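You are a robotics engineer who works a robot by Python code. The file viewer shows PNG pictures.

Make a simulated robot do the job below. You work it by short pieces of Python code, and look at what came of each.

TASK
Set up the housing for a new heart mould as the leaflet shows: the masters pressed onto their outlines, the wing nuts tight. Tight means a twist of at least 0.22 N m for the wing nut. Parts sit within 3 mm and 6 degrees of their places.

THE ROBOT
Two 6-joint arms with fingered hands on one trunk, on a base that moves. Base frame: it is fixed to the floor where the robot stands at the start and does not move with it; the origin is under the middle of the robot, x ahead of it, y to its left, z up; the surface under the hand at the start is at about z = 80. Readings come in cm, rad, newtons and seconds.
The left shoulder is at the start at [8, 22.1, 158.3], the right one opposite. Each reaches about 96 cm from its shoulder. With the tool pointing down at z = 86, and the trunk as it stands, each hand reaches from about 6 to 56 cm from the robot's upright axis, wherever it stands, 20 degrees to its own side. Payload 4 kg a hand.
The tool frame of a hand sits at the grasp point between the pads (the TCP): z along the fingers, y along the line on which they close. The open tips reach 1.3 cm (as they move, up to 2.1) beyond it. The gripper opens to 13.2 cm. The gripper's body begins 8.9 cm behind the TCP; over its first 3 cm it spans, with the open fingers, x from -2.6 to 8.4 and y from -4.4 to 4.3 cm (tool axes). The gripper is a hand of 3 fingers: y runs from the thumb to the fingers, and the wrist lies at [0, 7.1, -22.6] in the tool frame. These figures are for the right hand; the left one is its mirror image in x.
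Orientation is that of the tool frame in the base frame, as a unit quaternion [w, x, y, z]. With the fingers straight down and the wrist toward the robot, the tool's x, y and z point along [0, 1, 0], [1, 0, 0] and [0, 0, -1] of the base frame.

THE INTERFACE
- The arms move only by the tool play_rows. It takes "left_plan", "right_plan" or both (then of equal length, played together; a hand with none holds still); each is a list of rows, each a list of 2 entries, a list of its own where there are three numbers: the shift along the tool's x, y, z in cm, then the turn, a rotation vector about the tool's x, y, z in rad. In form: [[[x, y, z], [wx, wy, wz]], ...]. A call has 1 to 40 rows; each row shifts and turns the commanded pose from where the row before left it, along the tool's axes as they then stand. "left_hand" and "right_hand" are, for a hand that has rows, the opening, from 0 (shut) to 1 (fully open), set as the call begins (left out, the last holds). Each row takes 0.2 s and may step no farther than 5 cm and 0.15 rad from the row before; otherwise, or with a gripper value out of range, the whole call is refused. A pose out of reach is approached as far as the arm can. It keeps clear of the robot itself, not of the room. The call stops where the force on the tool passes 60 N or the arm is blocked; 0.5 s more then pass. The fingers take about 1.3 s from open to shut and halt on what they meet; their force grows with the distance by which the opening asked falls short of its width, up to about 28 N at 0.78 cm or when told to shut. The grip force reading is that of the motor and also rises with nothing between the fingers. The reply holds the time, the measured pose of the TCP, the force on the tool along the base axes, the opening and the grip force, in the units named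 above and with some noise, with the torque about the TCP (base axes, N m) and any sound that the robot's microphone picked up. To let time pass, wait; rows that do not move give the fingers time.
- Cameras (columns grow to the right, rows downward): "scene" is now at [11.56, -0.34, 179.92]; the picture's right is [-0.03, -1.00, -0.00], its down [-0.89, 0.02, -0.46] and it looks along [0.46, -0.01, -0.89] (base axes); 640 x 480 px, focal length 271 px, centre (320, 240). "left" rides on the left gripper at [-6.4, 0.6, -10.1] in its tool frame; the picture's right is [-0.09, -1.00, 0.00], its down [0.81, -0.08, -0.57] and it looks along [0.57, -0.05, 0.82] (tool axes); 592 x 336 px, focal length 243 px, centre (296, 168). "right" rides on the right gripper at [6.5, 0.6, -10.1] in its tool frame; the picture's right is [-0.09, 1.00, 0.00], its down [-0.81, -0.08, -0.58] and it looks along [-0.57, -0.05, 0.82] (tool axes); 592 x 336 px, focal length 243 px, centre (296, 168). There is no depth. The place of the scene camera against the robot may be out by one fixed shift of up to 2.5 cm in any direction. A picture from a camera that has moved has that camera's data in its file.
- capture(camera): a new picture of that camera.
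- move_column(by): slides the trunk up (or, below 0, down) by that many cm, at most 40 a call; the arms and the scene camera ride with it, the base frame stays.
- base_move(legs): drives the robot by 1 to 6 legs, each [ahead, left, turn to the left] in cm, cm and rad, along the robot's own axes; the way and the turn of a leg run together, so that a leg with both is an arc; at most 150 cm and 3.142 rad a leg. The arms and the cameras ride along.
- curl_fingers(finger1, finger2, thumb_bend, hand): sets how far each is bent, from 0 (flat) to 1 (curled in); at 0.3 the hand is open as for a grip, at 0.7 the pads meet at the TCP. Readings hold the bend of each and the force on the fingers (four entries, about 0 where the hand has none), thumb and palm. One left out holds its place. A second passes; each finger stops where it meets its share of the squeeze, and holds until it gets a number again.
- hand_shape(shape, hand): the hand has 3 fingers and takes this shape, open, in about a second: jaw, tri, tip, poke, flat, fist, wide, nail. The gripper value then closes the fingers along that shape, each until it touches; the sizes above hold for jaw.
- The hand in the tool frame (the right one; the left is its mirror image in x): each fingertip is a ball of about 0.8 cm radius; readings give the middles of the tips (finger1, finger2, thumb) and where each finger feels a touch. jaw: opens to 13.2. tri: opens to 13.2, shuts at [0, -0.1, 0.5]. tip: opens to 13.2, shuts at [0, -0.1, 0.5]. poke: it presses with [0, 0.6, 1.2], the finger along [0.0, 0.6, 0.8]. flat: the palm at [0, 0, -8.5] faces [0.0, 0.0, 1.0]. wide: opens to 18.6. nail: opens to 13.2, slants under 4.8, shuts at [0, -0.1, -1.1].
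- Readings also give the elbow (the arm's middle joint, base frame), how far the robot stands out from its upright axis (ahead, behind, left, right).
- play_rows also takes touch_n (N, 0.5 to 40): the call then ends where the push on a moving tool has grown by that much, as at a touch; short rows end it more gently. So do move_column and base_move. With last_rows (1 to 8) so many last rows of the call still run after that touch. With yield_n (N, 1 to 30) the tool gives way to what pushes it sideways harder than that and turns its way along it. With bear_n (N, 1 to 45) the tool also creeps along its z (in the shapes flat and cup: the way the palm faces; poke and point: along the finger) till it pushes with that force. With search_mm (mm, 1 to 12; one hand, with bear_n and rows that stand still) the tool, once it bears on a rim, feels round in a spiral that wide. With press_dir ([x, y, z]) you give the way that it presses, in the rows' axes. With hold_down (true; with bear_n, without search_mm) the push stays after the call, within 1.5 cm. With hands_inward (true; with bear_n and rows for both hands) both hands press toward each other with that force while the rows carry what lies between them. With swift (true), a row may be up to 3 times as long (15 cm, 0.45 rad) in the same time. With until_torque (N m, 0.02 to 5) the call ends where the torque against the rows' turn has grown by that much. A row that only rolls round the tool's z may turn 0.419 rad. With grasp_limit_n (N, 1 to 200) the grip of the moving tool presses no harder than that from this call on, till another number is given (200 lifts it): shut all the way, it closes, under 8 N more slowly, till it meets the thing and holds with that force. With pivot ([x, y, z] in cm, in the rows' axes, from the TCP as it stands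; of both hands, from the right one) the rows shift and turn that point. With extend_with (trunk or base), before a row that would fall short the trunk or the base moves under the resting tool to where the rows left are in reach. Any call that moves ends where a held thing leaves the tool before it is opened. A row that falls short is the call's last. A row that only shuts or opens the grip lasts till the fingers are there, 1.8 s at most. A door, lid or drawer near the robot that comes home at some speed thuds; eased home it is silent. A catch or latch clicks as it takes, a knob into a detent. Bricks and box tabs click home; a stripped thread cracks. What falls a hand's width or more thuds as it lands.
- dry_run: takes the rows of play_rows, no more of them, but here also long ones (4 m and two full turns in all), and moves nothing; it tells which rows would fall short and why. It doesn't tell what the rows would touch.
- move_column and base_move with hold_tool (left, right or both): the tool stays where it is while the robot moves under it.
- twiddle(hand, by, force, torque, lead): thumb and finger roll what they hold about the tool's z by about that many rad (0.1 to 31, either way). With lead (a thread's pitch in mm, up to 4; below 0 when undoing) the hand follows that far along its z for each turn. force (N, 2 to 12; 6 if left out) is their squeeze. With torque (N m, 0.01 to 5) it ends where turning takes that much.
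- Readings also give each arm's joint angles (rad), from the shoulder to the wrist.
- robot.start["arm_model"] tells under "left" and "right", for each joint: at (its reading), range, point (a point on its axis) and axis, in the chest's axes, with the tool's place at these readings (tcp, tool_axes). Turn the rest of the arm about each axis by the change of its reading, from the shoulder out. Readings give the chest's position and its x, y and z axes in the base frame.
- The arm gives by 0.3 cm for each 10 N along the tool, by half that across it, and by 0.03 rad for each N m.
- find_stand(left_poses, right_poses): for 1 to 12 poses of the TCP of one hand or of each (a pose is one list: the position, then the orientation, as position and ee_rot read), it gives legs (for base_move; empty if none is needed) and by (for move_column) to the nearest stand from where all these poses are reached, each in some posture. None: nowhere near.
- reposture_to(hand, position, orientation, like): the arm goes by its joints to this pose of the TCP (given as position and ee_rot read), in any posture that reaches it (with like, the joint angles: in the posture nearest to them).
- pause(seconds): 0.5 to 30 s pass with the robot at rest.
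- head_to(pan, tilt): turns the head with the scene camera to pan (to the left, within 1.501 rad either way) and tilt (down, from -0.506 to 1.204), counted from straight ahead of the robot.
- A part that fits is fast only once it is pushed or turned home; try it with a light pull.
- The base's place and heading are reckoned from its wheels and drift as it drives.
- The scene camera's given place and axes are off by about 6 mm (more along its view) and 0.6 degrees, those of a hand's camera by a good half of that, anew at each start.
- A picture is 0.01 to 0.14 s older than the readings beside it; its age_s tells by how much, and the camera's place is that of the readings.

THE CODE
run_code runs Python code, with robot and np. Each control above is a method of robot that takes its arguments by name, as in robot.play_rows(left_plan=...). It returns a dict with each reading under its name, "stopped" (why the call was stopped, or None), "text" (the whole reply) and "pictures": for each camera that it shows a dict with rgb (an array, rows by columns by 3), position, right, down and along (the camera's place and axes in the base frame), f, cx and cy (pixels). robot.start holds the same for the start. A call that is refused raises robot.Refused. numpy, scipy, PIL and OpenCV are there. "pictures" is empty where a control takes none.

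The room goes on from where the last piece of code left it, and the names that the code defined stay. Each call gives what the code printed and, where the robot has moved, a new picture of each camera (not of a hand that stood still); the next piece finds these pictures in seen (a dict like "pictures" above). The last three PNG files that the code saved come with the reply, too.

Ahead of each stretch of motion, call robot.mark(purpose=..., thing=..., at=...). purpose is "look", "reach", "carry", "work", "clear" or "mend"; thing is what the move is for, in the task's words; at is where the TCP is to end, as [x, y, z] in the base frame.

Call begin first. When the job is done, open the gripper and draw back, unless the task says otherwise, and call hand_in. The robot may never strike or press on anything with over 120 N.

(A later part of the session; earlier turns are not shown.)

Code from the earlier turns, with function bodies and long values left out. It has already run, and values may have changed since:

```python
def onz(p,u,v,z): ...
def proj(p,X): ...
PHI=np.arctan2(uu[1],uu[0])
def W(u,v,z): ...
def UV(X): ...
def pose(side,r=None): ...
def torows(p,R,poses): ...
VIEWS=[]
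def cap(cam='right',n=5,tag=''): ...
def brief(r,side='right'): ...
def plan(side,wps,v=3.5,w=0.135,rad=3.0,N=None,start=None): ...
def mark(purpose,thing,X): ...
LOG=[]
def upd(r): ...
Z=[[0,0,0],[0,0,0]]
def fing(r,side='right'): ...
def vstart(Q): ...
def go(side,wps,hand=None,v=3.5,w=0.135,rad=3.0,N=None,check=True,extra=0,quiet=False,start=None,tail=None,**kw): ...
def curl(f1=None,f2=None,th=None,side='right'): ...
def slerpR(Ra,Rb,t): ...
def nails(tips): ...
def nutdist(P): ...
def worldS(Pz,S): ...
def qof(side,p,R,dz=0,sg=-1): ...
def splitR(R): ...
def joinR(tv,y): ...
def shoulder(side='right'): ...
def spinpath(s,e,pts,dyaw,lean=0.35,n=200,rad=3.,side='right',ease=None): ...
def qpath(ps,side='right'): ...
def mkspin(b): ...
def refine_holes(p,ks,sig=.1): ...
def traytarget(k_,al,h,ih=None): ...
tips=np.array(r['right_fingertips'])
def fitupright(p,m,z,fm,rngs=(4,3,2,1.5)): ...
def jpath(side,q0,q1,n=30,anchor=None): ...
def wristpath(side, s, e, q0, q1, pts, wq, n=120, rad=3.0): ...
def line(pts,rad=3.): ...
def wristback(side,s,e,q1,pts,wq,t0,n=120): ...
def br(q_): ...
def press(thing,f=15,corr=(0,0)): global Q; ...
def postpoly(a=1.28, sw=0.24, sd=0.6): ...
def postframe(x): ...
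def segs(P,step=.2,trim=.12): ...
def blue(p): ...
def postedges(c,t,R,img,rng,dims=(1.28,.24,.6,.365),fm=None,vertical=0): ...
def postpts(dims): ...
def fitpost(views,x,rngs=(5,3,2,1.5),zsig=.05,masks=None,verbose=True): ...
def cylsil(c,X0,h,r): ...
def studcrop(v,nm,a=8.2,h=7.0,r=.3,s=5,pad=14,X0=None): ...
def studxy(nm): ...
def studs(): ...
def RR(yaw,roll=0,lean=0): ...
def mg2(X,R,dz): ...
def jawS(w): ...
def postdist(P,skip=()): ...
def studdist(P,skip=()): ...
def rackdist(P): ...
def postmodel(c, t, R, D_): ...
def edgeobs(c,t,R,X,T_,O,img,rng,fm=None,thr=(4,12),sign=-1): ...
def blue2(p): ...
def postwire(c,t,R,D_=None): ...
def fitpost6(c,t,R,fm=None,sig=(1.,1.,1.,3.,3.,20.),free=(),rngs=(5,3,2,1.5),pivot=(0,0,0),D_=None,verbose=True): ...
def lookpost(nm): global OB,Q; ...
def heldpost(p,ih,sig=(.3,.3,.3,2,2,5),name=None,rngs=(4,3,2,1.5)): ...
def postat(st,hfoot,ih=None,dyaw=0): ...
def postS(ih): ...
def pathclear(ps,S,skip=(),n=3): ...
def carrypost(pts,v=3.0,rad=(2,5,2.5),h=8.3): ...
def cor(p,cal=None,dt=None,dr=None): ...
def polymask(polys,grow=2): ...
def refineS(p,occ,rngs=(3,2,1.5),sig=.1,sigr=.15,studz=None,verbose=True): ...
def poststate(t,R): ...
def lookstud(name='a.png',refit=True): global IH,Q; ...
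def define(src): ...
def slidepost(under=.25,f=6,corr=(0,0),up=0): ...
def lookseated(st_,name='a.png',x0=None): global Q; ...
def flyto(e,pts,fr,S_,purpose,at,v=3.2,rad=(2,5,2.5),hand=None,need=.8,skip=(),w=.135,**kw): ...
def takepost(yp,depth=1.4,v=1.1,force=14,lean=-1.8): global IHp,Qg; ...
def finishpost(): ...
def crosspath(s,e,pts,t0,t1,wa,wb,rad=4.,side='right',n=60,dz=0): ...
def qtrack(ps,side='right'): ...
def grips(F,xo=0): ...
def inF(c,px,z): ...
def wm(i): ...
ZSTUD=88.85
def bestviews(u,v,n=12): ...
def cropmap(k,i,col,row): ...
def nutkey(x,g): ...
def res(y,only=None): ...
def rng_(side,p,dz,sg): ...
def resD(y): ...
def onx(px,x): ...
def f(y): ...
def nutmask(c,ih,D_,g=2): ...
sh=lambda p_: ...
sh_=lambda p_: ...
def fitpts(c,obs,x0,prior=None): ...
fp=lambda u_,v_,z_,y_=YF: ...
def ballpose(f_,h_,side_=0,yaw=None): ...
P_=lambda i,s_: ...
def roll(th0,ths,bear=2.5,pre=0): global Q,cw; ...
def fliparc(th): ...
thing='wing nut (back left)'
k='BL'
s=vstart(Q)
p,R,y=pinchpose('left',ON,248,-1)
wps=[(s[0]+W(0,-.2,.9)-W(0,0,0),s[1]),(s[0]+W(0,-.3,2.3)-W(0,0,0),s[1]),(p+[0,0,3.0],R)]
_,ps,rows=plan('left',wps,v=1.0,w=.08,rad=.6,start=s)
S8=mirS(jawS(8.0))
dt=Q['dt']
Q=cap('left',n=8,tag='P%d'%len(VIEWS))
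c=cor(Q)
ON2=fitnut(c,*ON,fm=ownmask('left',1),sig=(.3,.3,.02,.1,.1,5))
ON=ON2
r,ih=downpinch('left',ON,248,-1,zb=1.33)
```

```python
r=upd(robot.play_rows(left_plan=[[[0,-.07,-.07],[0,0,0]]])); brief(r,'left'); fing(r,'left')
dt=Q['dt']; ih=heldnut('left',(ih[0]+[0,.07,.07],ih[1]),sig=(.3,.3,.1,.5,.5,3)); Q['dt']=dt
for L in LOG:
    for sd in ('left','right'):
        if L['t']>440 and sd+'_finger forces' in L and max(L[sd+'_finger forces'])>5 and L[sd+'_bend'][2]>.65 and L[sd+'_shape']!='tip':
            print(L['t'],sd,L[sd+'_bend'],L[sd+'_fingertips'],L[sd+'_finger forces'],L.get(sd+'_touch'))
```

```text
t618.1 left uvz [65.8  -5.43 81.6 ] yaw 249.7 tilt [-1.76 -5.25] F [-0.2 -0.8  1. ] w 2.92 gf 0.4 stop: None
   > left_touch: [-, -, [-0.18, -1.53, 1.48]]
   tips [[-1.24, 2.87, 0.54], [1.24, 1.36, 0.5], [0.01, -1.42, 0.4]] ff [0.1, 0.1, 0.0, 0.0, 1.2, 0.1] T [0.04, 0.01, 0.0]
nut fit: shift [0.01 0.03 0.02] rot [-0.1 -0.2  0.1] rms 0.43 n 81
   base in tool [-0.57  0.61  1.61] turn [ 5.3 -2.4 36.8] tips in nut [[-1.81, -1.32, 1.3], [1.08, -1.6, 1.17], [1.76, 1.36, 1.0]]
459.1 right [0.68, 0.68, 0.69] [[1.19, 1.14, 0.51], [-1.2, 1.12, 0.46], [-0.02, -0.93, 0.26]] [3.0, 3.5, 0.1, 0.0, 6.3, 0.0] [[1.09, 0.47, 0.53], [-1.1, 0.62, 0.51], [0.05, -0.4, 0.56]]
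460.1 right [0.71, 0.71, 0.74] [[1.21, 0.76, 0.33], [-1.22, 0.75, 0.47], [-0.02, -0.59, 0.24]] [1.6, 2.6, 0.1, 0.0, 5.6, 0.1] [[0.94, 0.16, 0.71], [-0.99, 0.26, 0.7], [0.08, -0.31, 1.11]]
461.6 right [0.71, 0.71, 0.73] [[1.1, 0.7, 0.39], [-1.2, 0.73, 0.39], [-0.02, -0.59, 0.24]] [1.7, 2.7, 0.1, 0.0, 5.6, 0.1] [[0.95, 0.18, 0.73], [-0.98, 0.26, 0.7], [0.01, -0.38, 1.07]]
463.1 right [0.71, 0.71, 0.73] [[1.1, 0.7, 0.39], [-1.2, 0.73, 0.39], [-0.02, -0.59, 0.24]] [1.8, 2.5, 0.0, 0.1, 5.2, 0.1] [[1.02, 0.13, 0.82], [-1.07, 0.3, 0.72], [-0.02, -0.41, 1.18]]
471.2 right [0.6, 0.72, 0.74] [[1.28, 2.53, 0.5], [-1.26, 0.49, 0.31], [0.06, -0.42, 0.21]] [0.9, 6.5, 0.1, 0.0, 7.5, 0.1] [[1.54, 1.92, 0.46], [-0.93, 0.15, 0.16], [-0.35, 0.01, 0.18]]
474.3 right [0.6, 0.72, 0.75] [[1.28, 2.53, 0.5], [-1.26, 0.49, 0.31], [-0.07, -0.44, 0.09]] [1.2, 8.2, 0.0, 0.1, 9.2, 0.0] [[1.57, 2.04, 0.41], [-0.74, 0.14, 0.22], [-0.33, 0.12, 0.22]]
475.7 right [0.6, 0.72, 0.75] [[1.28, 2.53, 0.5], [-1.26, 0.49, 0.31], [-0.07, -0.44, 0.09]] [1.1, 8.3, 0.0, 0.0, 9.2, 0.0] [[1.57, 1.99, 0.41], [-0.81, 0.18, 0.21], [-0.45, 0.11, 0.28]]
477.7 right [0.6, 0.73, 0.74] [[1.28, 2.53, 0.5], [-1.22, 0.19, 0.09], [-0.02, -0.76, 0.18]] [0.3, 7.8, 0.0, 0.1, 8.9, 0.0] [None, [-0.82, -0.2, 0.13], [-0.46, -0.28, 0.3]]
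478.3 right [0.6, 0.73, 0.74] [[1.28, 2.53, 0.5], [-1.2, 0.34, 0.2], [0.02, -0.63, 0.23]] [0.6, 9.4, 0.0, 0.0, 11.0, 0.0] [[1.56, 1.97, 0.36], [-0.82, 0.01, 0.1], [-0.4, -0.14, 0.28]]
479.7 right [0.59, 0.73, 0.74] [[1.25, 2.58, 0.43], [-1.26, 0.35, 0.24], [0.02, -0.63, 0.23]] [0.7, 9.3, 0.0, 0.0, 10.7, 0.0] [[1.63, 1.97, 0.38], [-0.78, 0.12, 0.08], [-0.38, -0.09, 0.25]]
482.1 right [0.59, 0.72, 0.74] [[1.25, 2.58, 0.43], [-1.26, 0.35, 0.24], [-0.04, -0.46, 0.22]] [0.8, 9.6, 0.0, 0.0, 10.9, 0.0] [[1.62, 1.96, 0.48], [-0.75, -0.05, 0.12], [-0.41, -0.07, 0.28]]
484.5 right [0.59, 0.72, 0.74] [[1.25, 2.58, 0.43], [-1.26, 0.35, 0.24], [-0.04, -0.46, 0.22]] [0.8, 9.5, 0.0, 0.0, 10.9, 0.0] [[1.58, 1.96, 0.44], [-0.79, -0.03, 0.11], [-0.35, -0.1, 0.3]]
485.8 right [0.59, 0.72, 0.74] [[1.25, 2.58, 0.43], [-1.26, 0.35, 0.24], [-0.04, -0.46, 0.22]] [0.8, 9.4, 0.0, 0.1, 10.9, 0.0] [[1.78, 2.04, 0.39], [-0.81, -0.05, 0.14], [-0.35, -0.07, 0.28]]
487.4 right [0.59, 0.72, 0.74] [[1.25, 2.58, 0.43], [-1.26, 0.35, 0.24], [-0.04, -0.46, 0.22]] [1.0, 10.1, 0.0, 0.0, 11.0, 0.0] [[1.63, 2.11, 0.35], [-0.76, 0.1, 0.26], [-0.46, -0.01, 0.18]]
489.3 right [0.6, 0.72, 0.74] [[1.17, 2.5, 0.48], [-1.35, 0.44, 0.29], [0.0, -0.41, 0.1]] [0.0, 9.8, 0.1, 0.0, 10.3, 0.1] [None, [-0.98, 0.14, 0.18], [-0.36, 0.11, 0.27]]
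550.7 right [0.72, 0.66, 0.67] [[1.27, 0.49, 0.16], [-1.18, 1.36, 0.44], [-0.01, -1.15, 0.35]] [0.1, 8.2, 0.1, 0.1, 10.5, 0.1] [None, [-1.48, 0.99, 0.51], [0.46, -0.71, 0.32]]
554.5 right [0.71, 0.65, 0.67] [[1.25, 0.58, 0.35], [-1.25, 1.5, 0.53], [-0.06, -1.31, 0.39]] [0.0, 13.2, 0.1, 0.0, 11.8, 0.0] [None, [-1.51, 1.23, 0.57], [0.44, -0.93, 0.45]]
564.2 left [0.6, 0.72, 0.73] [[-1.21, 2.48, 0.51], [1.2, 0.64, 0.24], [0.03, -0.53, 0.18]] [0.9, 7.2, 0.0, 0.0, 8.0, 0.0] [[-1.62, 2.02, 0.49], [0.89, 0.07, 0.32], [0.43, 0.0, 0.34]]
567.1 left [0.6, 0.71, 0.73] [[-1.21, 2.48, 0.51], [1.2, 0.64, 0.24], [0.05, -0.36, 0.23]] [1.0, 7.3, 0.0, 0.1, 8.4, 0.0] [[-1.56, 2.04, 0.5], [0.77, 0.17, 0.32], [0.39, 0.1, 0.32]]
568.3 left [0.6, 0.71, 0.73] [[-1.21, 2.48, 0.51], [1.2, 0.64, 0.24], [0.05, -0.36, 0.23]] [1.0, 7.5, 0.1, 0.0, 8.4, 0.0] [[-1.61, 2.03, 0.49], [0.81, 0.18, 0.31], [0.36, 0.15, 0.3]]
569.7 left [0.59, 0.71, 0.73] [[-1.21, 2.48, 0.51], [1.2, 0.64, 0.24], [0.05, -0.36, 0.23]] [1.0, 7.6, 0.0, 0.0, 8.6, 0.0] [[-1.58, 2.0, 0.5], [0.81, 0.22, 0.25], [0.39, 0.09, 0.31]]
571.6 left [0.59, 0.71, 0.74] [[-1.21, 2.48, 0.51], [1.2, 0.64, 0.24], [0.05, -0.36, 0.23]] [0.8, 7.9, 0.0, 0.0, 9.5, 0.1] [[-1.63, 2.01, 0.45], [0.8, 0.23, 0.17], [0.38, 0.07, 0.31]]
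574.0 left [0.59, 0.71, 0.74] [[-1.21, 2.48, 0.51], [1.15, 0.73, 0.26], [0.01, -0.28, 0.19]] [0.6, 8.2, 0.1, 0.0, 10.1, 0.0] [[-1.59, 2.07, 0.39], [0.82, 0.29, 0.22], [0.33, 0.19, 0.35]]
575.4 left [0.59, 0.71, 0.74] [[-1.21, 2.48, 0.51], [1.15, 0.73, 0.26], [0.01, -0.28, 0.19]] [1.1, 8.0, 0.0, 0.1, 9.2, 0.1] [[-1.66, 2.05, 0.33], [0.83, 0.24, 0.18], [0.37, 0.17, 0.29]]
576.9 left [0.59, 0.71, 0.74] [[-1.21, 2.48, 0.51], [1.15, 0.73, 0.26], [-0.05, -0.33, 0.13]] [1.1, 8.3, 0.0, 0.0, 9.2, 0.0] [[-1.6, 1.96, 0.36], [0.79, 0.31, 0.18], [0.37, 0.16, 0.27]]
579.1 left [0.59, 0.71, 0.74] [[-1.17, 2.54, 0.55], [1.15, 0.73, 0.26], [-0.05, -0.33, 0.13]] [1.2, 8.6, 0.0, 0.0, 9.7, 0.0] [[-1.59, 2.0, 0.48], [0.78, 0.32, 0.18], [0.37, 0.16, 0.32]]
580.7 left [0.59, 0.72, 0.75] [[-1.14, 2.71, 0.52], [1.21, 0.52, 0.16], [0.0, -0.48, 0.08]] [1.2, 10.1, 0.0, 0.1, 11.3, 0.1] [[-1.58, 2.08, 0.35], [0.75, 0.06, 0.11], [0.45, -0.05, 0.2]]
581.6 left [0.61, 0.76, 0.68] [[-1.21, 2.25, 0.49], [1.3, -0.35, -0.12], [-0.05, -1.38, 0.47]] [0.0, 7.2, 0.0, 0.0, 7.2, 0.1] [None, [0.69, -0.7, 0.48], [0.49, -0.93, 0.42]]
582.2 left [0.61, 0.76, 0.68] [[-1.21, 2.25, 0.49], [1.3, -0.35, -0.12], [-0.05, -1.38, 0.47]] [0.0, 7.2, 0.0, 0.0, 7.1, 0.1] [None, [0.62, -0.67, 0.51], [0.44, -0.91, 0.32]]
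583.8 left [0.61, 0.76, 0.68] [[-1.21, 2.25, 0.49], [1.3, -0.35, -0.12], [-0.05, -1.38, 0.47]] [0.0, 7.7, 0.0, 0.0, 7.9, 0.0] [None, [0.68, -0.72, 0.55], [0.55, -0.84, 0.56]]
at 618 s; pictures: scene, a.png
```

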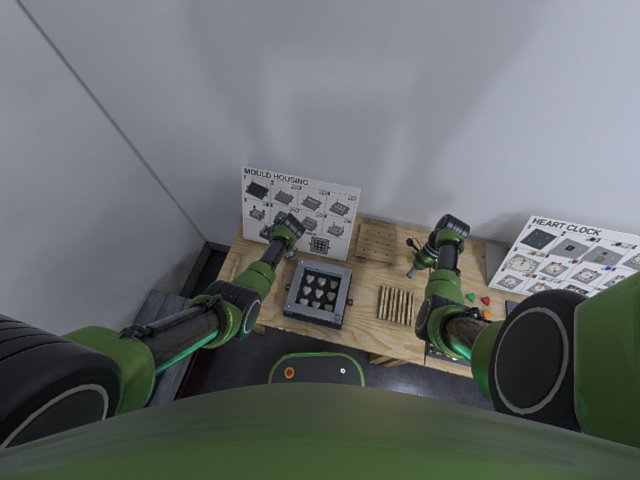

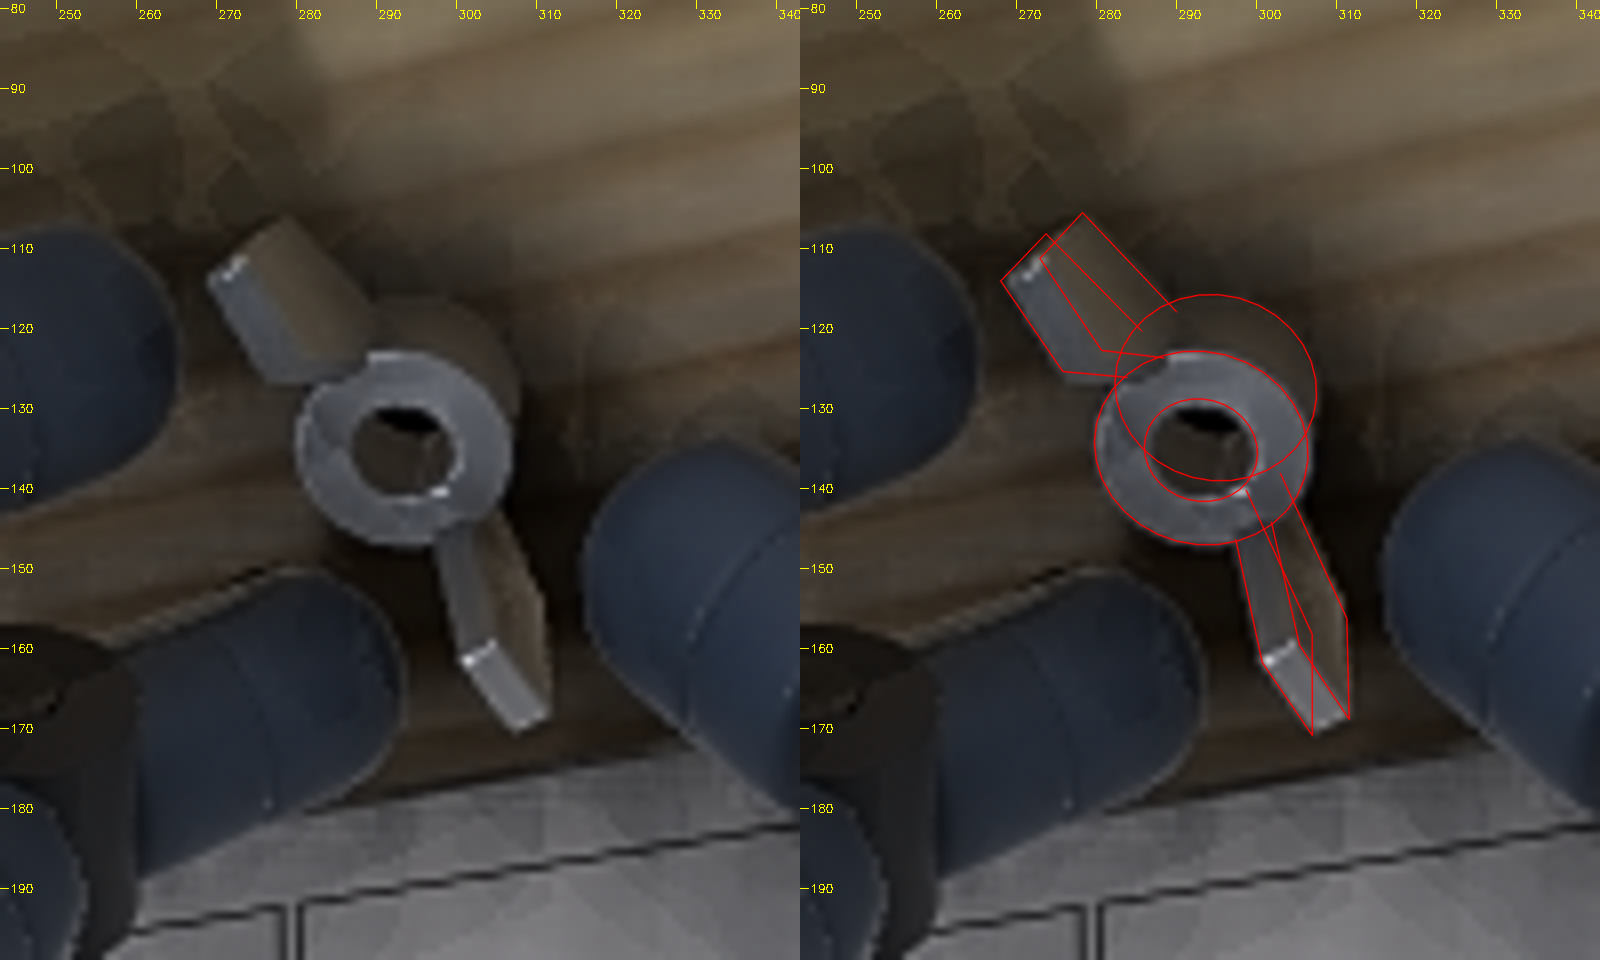

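```python
r=upd(robot.play_rows(left_plan=[[[0,0,-.08],[0,0,0]]])); brief(r,'left'); fing(r,'left')
dt=Q['dt']; ih=heldnut('left',(ih[0]+[0,0,.08],ih[1]),sig=(.3,.3,.1,.5,.5,3)); Q['dt']=dt
if r['left_finger forces'][4]<.35:
    mark('reach',thing,pose('left')[0])
    r=curl(f1=.607,f2=.732,th=.735,side='left'); t_pinch=tips('left')
    ih=heldnut('left',ih,sig=(.3,.3,.1,3,3,5)); Q['dt']=dt
```

```text
t618.9 left uvz [65.8  -5.38 81.62] yaw 249.7 tilt [-1.81 -5.26] F [ 0.2 -0.1  0.2] w 2.91 gf 0.1 stop: None
   tips [[-1.24, 2.87, 0.54], [1.24, 1.36, 0.5], [-0.03, -1.47, 0.32]] ff [0.0, 0.1, 0.0, 0.1, 0.0, 0.1] T [-0.03, 0.01, -0.02]
nut fit: shift [ 0.01 -0.05  0.04] rot [-0.1 -0.  -0.1] rms 0.44 n 84
   base in tool [-0.53  0.66  1.66] turn [ 5.2 -2.4 36.7] tips in nut [[-1.81, -1.26, 1.34], [1.08, -1.54, 1.2], [1.76, 1.49, 1.12]]
t620.0 left uvz [65.8  -5.4  81.62] yaw 249.7 tilt [-1.8  -5.27] F [-0.3  0.7 -0.4] w 1.77 gf 8.5 stop: None
   > left_mean force: [-0.07, -0.02, 0.11]
   > left_touch: [[-1.6, 2.0, 0.42], [0.8, 0.06, 0.29], [0.44, 0.03, 0.26]]
   > right_mean force: [-0.3, 0.05, -0.02]
   tips [[-1.2, 2.49, 0.52], [1.24, 0.65, 0.29], [-0.01, -0.51, 0.4]] ff [1.0, 7.4, 0.0, 0.0, 8.5, 0.1] T [-0.01, 0.02, -0.03]
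   bend [0.59, 0.71, 0.72]
nut fit: shift [ 0.02 -0.12  0.04] rot [-0.3  2.5  0.4] rms 0.57 n 60
   base in tool [-0.47  0.77  1.63] turn [ 4.1 -0.1 37.1] tips in nut [[-1.59, -0.85, 1.21], [1.47, -0.84, 1.36], [1.17, 0.82, 1.15]]
at 620 s; pictures: scene, left, a.png
```

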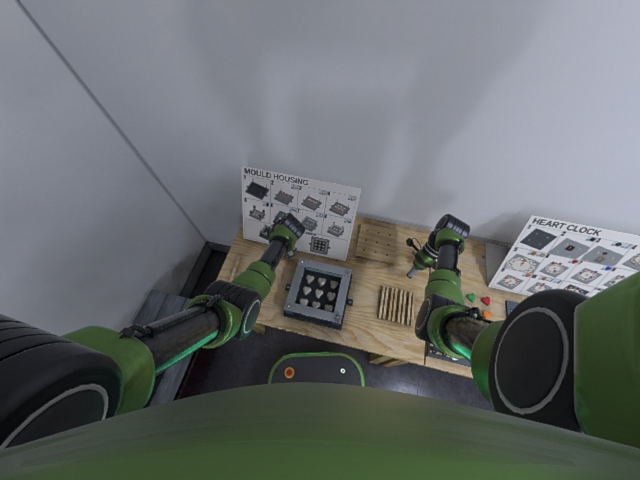

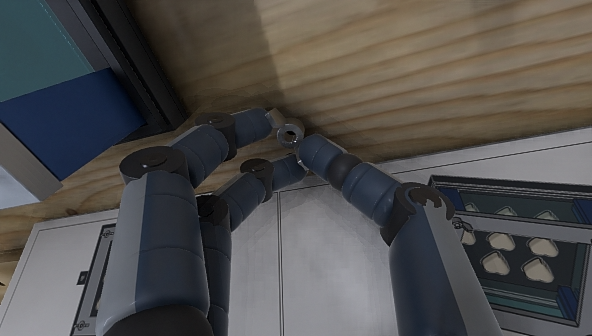

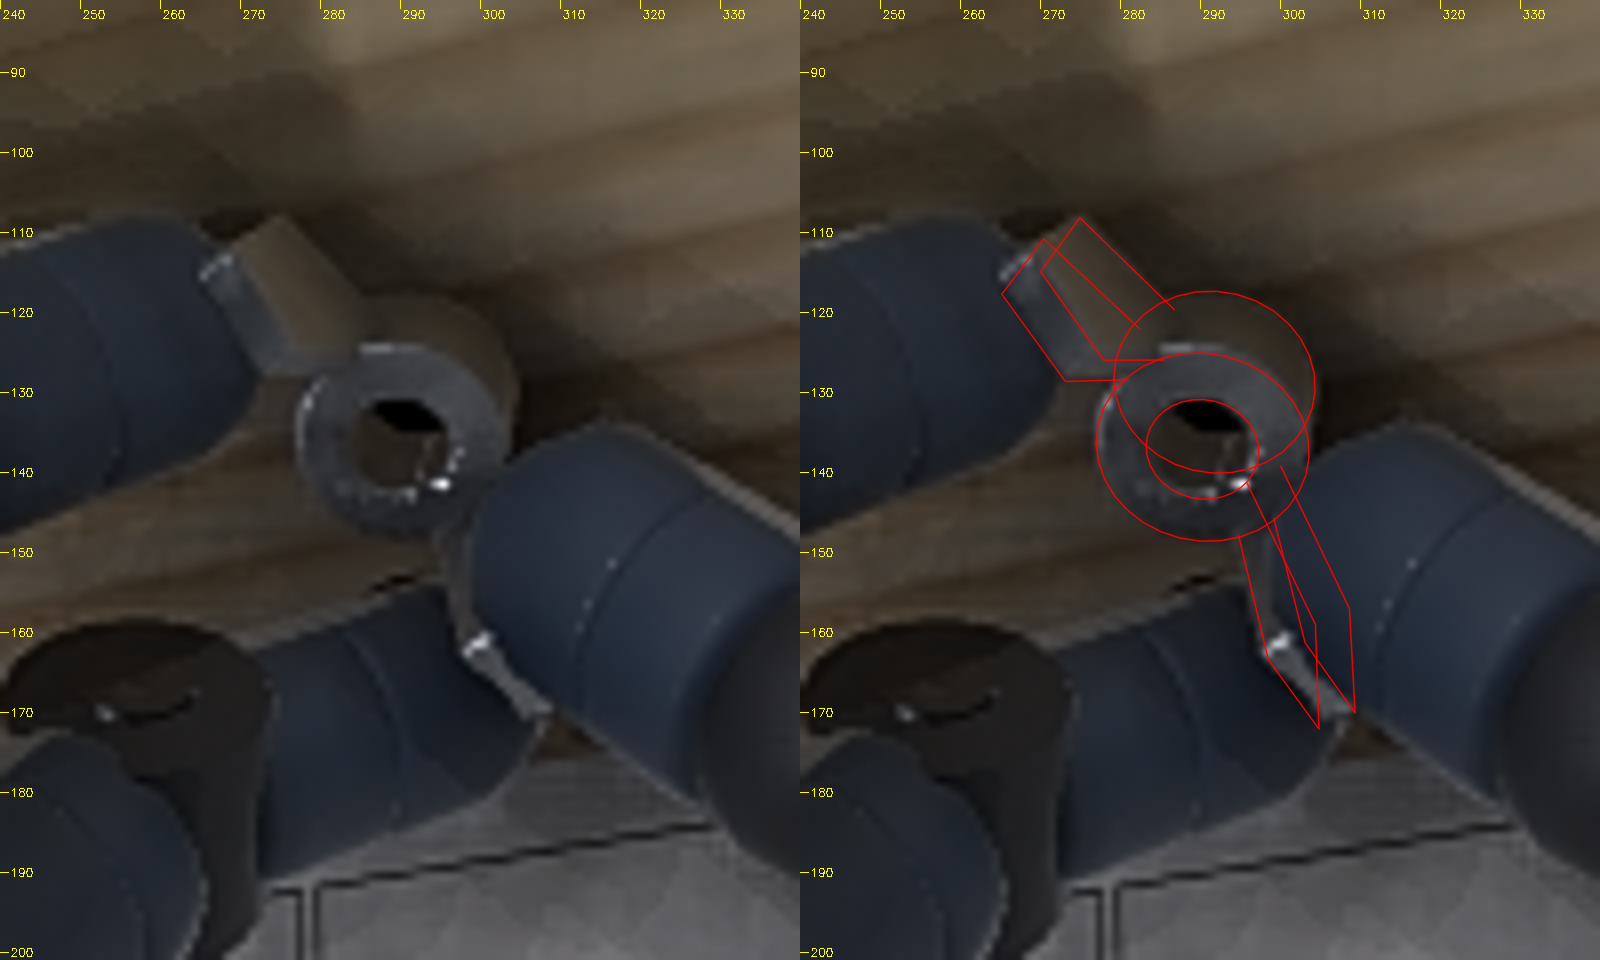

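```python
ihP=ih
def yawrange(side,X,dz,lean=0,mg=.05):
    ys=np.arange(90,450,4); ok=[qof(side,X,RR(y,0,lean),dz)[1]>mg for y in ys]; out=[]; st=None
    for y,o in zip(ys,ok+[False]):
        if o and st is None: st=y
        if not o and st is not None: out.append((int(st),int(y-4))); st=None
    if st is not None: out.append((int(st),446))
    return out
for dz in (0,2,3.5):
    print(dz,'L BL',yawrange('left',studtop('BL'),dz),yawrange('left',studtop('BL')+[0,0,3.5],dz,-5),'R BR',yawrange('right',studtop('BR'),dz),yawrange('right',studtop('BR')+[0,0,3.5],dz,-5),'R FL',yawrange('right',studtop('FL'),dz),yawrange('right',studtop('FL')+[0,0,3.5],dz,-5),'B',yawrange('right',W(71,-54.6,81.6),dz,-5.5),'C',yawrange('right',W(78.4,-54.8,81.6),dz,-5.5))
```

```text
0 L BL [(90, 162), (182, 310), (394, 446)] [(90, 162), (182, 298), (406, 446)] R BR [(90, 202), (222, 334), (446, 446)] [(94, 202), (222, 330)] R FL [(122, 238), (254, 374)] [(130, 238), (258, 366)] B [(90, 166), (182, 446)] C [(90, 166), (182, 290), (418, 446)]
2 L BL [(90, 162), (182, 330), (374, 446)] [(90, 162), (182, 306), (398, 446)] R BR [(90, 202), (218, 342), (438, 446)] [(90, 202), (222, 338), (446, 446)] R FL [(114, 238), (254, 382)] [(122, 238), (258, 374)] B [(90, 166), (182, 446)] C [(90, 166), (182, 266), (442, 446)]
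3.5 L BL [(90, 162), (178, 446)] [(90, 162), (182, 318), (386, 446)] R BR [(90, 202), (218, 354), (430, 446)] [(90, 202), (222, 342), (442, 446)] R FL [(102, 238), (254, 390)] [(114, 238), (258, 378)] B [(90, 166), (182, 446)] C [(102, 166), (182, 246)]
at 620 s; pictures: none, as the robot has not moved
```

```python
ih=ihnom(-1,(-.49,.72,1.65),(0,.12,-1))
pT,RT_=nuttool(studtop(k)+W(-.08,.05,2.2)-W(0,0,0),228,ih)
mark('carry',thing,pT)
r=upd(robot.move_column(by=2)); brief(r,'left'); fing(r,'left'); print(r['chest position'])
dt=Q['dt']; Q=cap('left',n=6,tag='C%d'%len(VIEWS)); Q['dt']=dt; s=vstart(Q)
wps=[(np.r_[s[0][:2],91.5],slerpR(s[1],RT_,.5)),(pT+[0,0,.3],RT_),(pT,RT_)]
_,ps,rows=plan('left',wps,v=2.2,w=.1,rad=2.5,start=s)
SL2=mirS(jawS(1.5)); print(len(rows),houseclear([s]+ps,SL2),pathclear([s]+ps,SL2))
print([UV(p+R@ih[0]-studtop(k)).round(1).tolist() for p,R in ps])
print(robot.dry_run(left_plan=rows)['text'][:200])
ih2=fitnutsil(intool(Q,'left'),ih,ownmask('left',0),sig=(.1,.1,.05,3,3,3))[0]; nutpic(Q,intool(Q,'left'),ih2,'a.png')
```

```text
t621.0 left uvz [65.81 -5.44 83.61] yaw 249.7 tilt [-1.86 -5.28] F [ 1.6  0.3 -0.3] w 1.72 gf 8.7 stop: None
   > left_touch: [[-1.56, 2.0, 0.42], [0.79, 0.19, 0.3], [0.42, 0.06, 0.35]]
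   tips [[-1.25, 2.6, 0.6], [1.24, 0.65, 0.29], [-0.03, -0.4, 0.23]] ff [1.1, 7.7, 0.0, 0.1, 8.8, 0.0] T [0.03, 0.03, 0.02]
[23.3, -26.04, 156.77]
9 [2.9, 3.4, 4.2, 5.0, 4.6, 3.9, 3.9, 4.1, 3.9] [ 2.5  3.3  3.2 28.8]
[[3.9, 7.8, -5.6], [3.9, 7.9, -3.5], [3.8, 7.9, -1.3], [3.5, 7.3, 0.7], [2.6, 5.6, 1.5], [1.7, 3.7, 1.8], [0.8, 1.8, 2.2], [0.1, 0.5, 2.4], [-0.1, 0.1, 2.2]]
every row is in reach
left fingertips at the last pose, as now bent (base frame): [[61.1, 0.9, 92.3], [64.2, 1.6, 92.3], [63.6, 3.0, 92.3]]
sil fit: base [-0.45  0.8   1.67] axis [-0.003  0.083 -0.997] al -35.5 rms 0.32 n 48 {} sd [0.022 0.022 0.045 0.025 0.025 0.02 ]
at 621 s; pictures: scene, right, left, a.png
```

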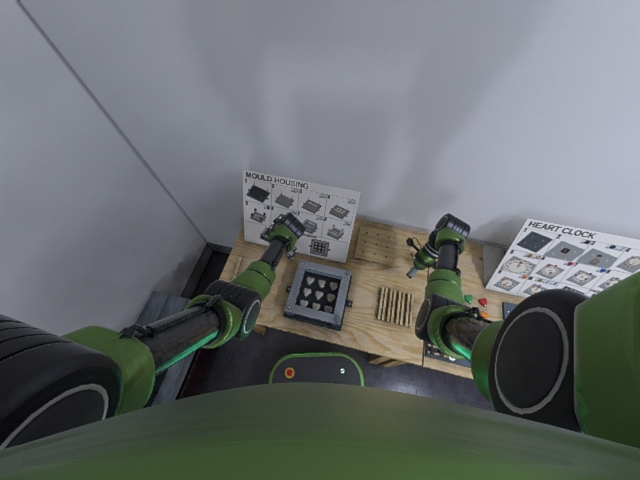

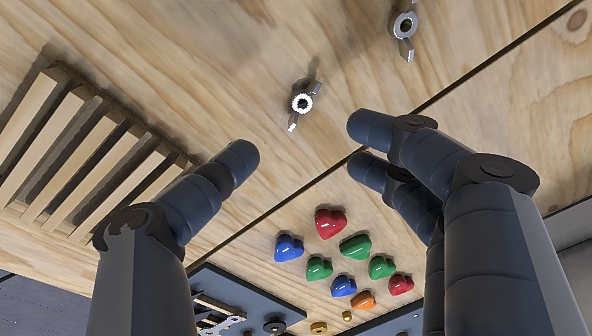

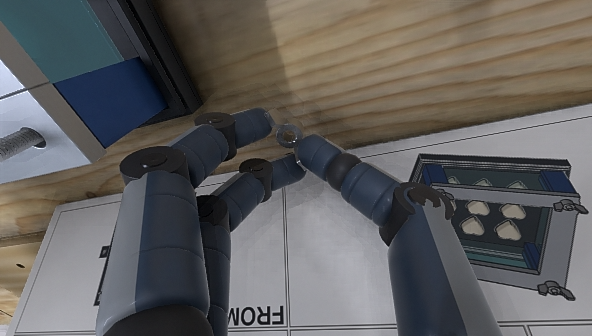

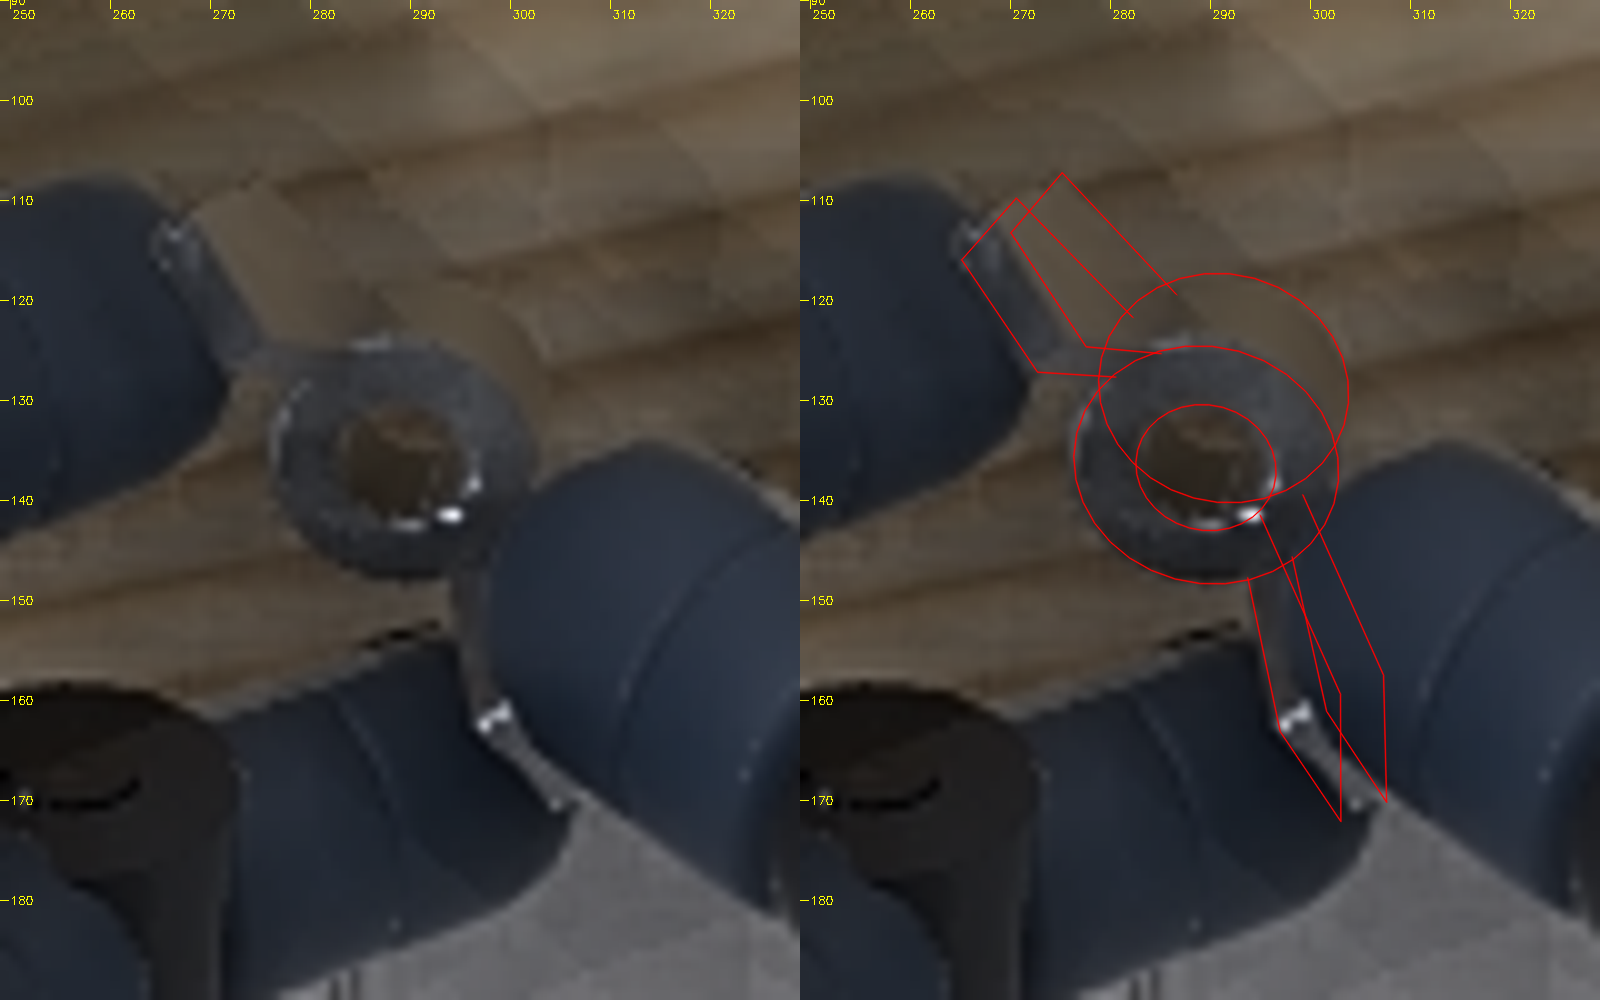

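```python
ih=ihnom(-1,(-.46,.79,1.66),(0,.09,-1),al=36)
pT,RT_=nuttool(studtop(k)+W(-.08,.05,2.0)-W(0,0,0),228,ih)
wps=[(np.r_[s[0][:2],91.5],slerpR(s[1],RT_,.5)),(pT+[0,0,.4],RT_),(pT,RT_)]
r=go('left',wps,v=2.2,w=.1,rad=2.5,start=s); fing(r,'left')
ih1,o=nutnow('left',ih,k,sig=(.1,.1,.03,3,3,3))
```

```text
t623.4 left uvz [ 62.03 -13.37  92.36] yaw 228.2 tilt [-3.79 -4.27] F [-0.  -0.8 -0.6] w 1.72 gf 9.2 stop: None
   > left_touch: [[-1.59, 1.99, 0.43], [0.76, 0.2, 0.27], [0.38, 0.09, 0.25]]
   tips [[-1.25, 2.6, 0.6], [1.24, 0.65, 0.29], [-0.03, -0.4, 0.23]] ff [1.1, 7.8, 0.0, 0.1, 9.0, 0.0] T [0.01, 0.01, 0.04]
sil fit: base [-0.45  0.81  1.67] axis [ 0.011  0.081 -0.997] al -35.6 rms 0.28 n 74 {} sd [0.011 0.012 0.027 0.014 0.011 0.008]
frame fit: shift [-0.01  0.08 -0.17] rot [ 0.01  0.06 -0.25] rms 0.37 n 98
dt [-0.11  0.05  0.3 ]
nut base - stud top [-0.07  0.02  2.24] tilt [1.2 0.4] heading -6.2
at 623 s; pictures: scene, left, a.png
```

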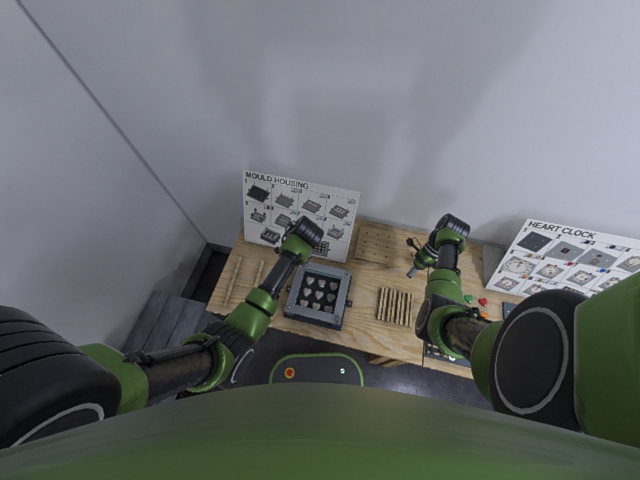

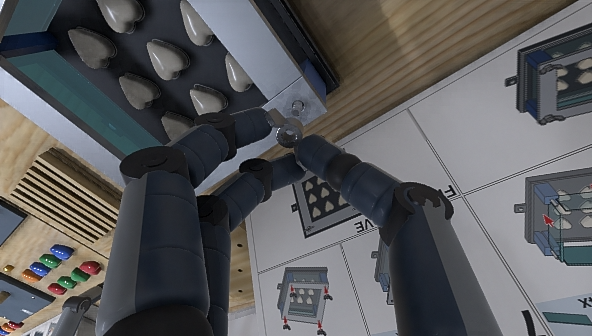

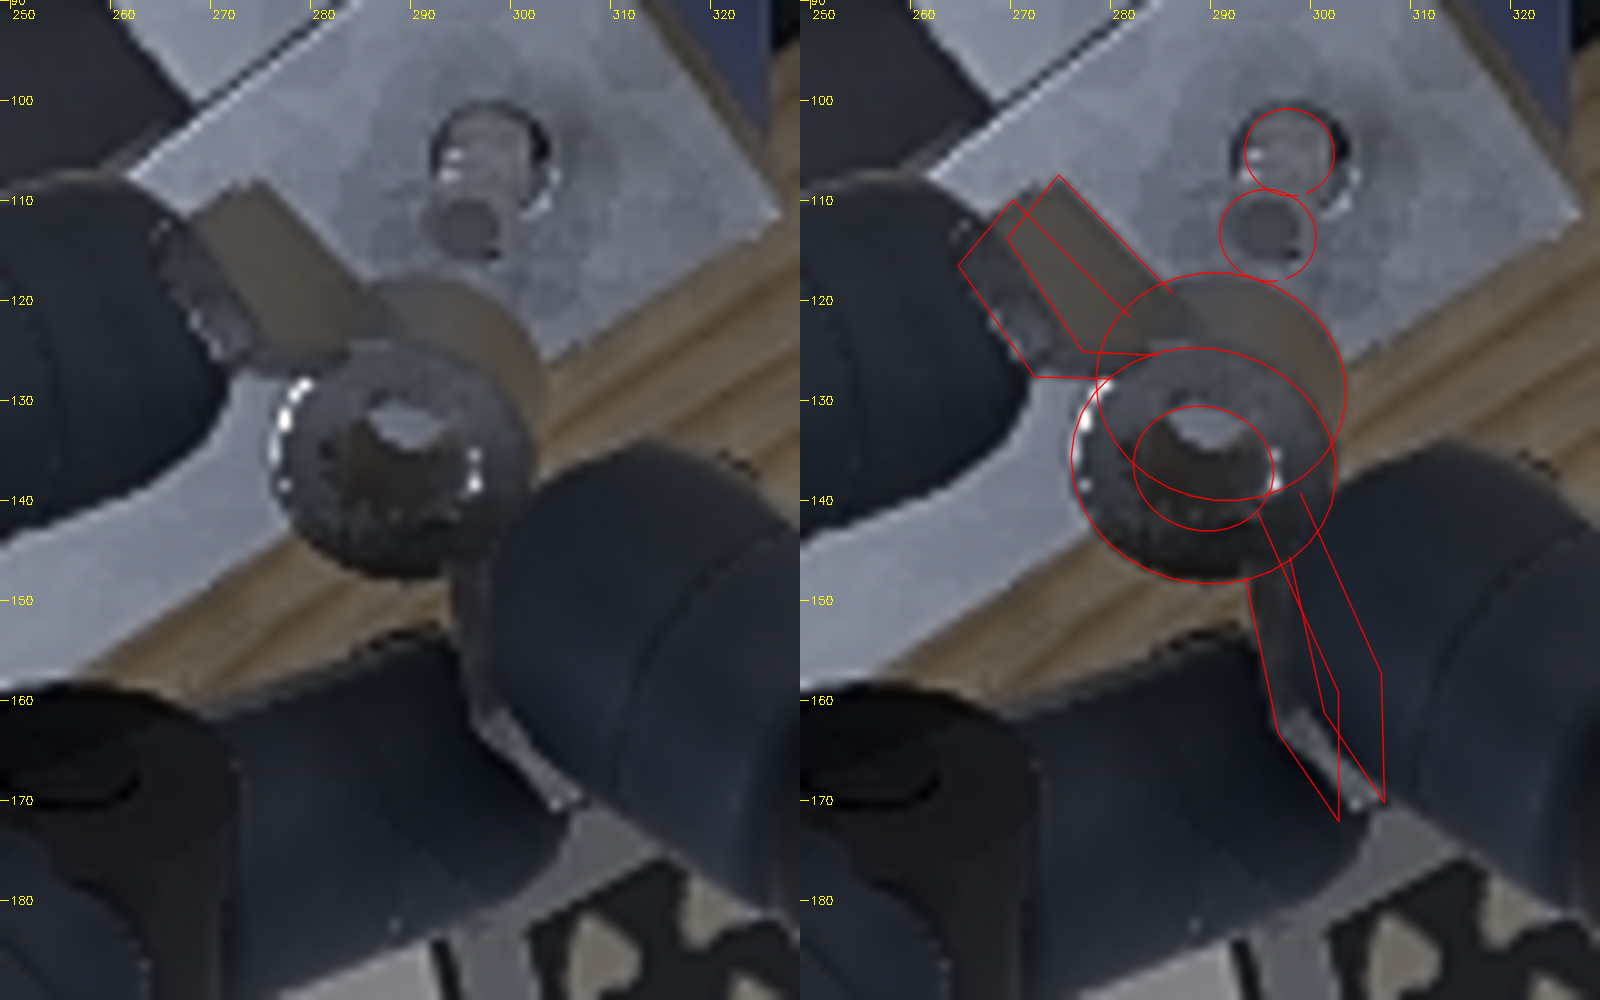

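```python
define('''
def tipdisc(cw,X0,z,r=.2,name='b.png',sgn=1):
    """centre of the stud's flat tip on the plane z, by its outline"""
    th=np.linspace(0,2*np.pi,28,endpoint=False); C=np.c_[np.cos(th),np.sin(th),0*th]; x=np.r_[X0[:2],r]
    for rng in (1.8,1.3,1.0):
        P=lambda y: proj(cw,np.r_[y[:2],z]+C*y[2]); uv=P(x); n=uv-uv.mean(0); n/=np.linalg.norm(n,axis=1)[:,None]
        t,g=coledge(cw['rgb'],uv,n,rng,None,off=1.2); e=uv+n*t[:,None]; w=np.clip((g-4)/15,0,1)
        o=least_squares(lambda y:np.r_[((P(y)-e)*n).sum(1)*w,(y[2]-r)*20],x,loss='soft_l1',f_scale=.3,diff_step=1e-5); x=o.x
    X=np.r_[x[:2],z]; px=proj(cw,X); b=(int(px[0])-14,int(px[1])-16,int(px[0])+14,int(px[1])+12)
    Image.fromarray(np.hstack([gridcrop(cw,b,25,step=5),gridcrop(cw,b,25,step=5,marks=[np.vstack([P(x),P(x)[:1]]),px]+list(e[w>.2]))])).save(name)
    print('tip px',px.round(2),'r %.3f'%x[2],'n',(w>.2).sum()); return X
''')
cw=cor(Q); X0=onz(cw,295.4,113.0,ZSTUD+.18); XT=tipdisc(cw,X0,ZSTUD+.18); print('tip - studtop',UV(XT-studtop(k)).round(3))
for z_ in (.05,.1,.18,.25): print(z_,UV(onz(cw,*proj(cw,XT),ZSTUD+z_)-studtop(k)).round(3))
print('nut',UV(o[0]-studtop(k)).round(3))
```

```text
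tip px [295.66 113.16] r 0.213 n 28
tip - studtop [-0.095  0.091  0.18 ]
0.05 [-0.06   0.049  0.05 ]
0.1 [-0.073  0.065  0.1  ]
0.18 [-0.095  0.091  0.18 ]
0.25 [-0.114  0.114  0.25 ]
nut [-0.065  0.019  2.239]
at 623 s; pictures: b.png
```

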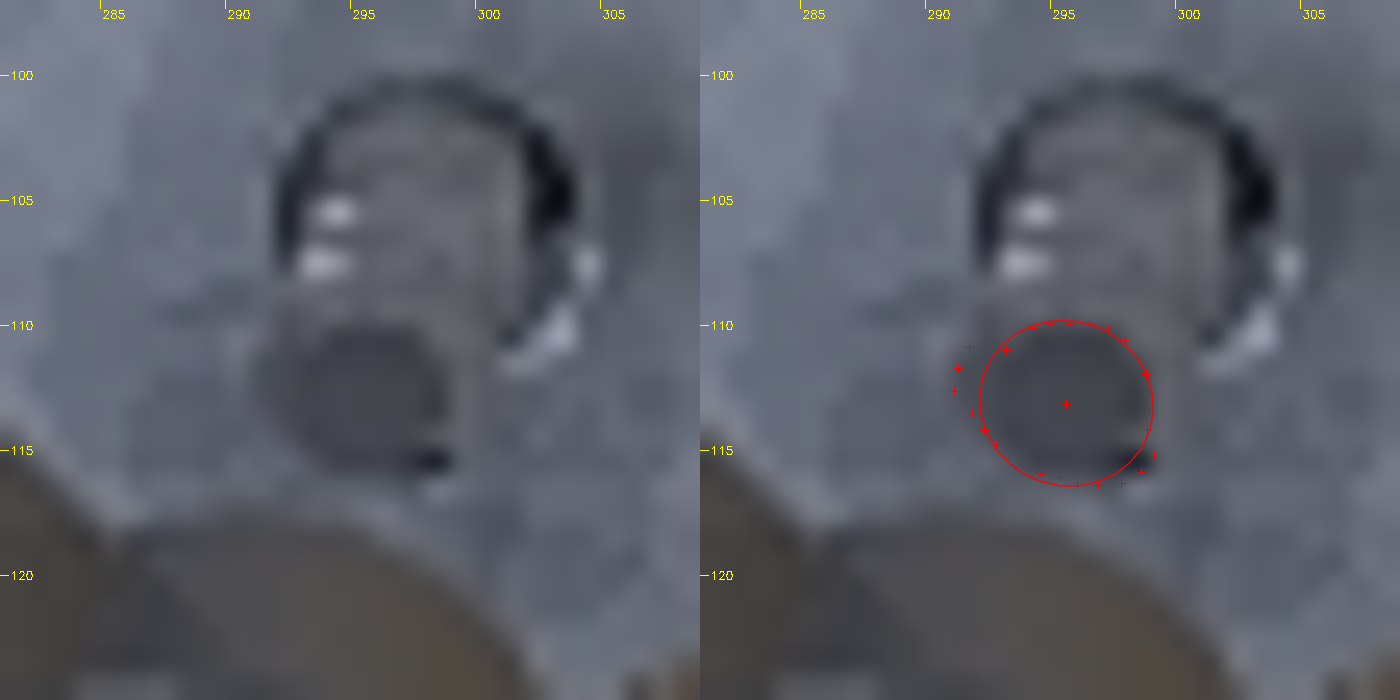

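```python
ih=ih1; AIM=W(-.095,.075,0)-W(0,0,0)
s=vstart(Q); p1,R1=nuttool(studtop(k)+AIM+[0,0,.5],228,ih)
ps=[(s[0]+(p1-s[0])*[1,1,t],R1) for t in (.35,.65,.87,1)]
mark('carry',thing,p1-[0,0,1.3])
r=upd(robot.play_rows(left_plan=torows(*s,ps)+[Z],touch_n=2)); brief(r,'left'); fing(r,'left')
ih1,o=nutnow('left',ih,k,sig=(.1,.1,.02,2,2,3)); print(UV(o[0]-studtop(k)).round(3))
```

```text
t624.6 left uvz [ 61.95 -13.36  90.84] yaw 228.2 tilt [-2.45 -3.33] F [ 0.3 -0.3 -0.1] w 1.72 gf 9.5 stop: None
   > left_touch: [[-1.63, 2.04, 0.48], [0.8, 0.19, 0.3], [0.36, 0.08, 0.25]]
   tips [[-1.25, 2.6, 0.6], [1.24, 0.65, 0.29], [-0.03, -0.4, 0.23]] ff [1.2, 7.9, 0.1, 0.0, 9.0, 0.1] T [0.01, -0.02, -0.01]
sil fit: base [-0.46  0.8   1.66] axis [ 0.006  0.094 -0.996] al -36.2 rms 0.30 n 70 {} sd [0.01  0.01  0.019 0.014 0.011 0.009]
frame fit: shift [ 0.04 -0.1   0.09] rot [-0.07  0.02 -0.08] rms 0.33 n 73
dt [-0.15  0.15  0.21]
nut base - stud top [-0.15  0.16  0.6 ] tilt [-0.9 -0.9] heading -5.4
[-0.147  0.164  0.6  ]
at 625 s; pictures: scene, left, a.png
```

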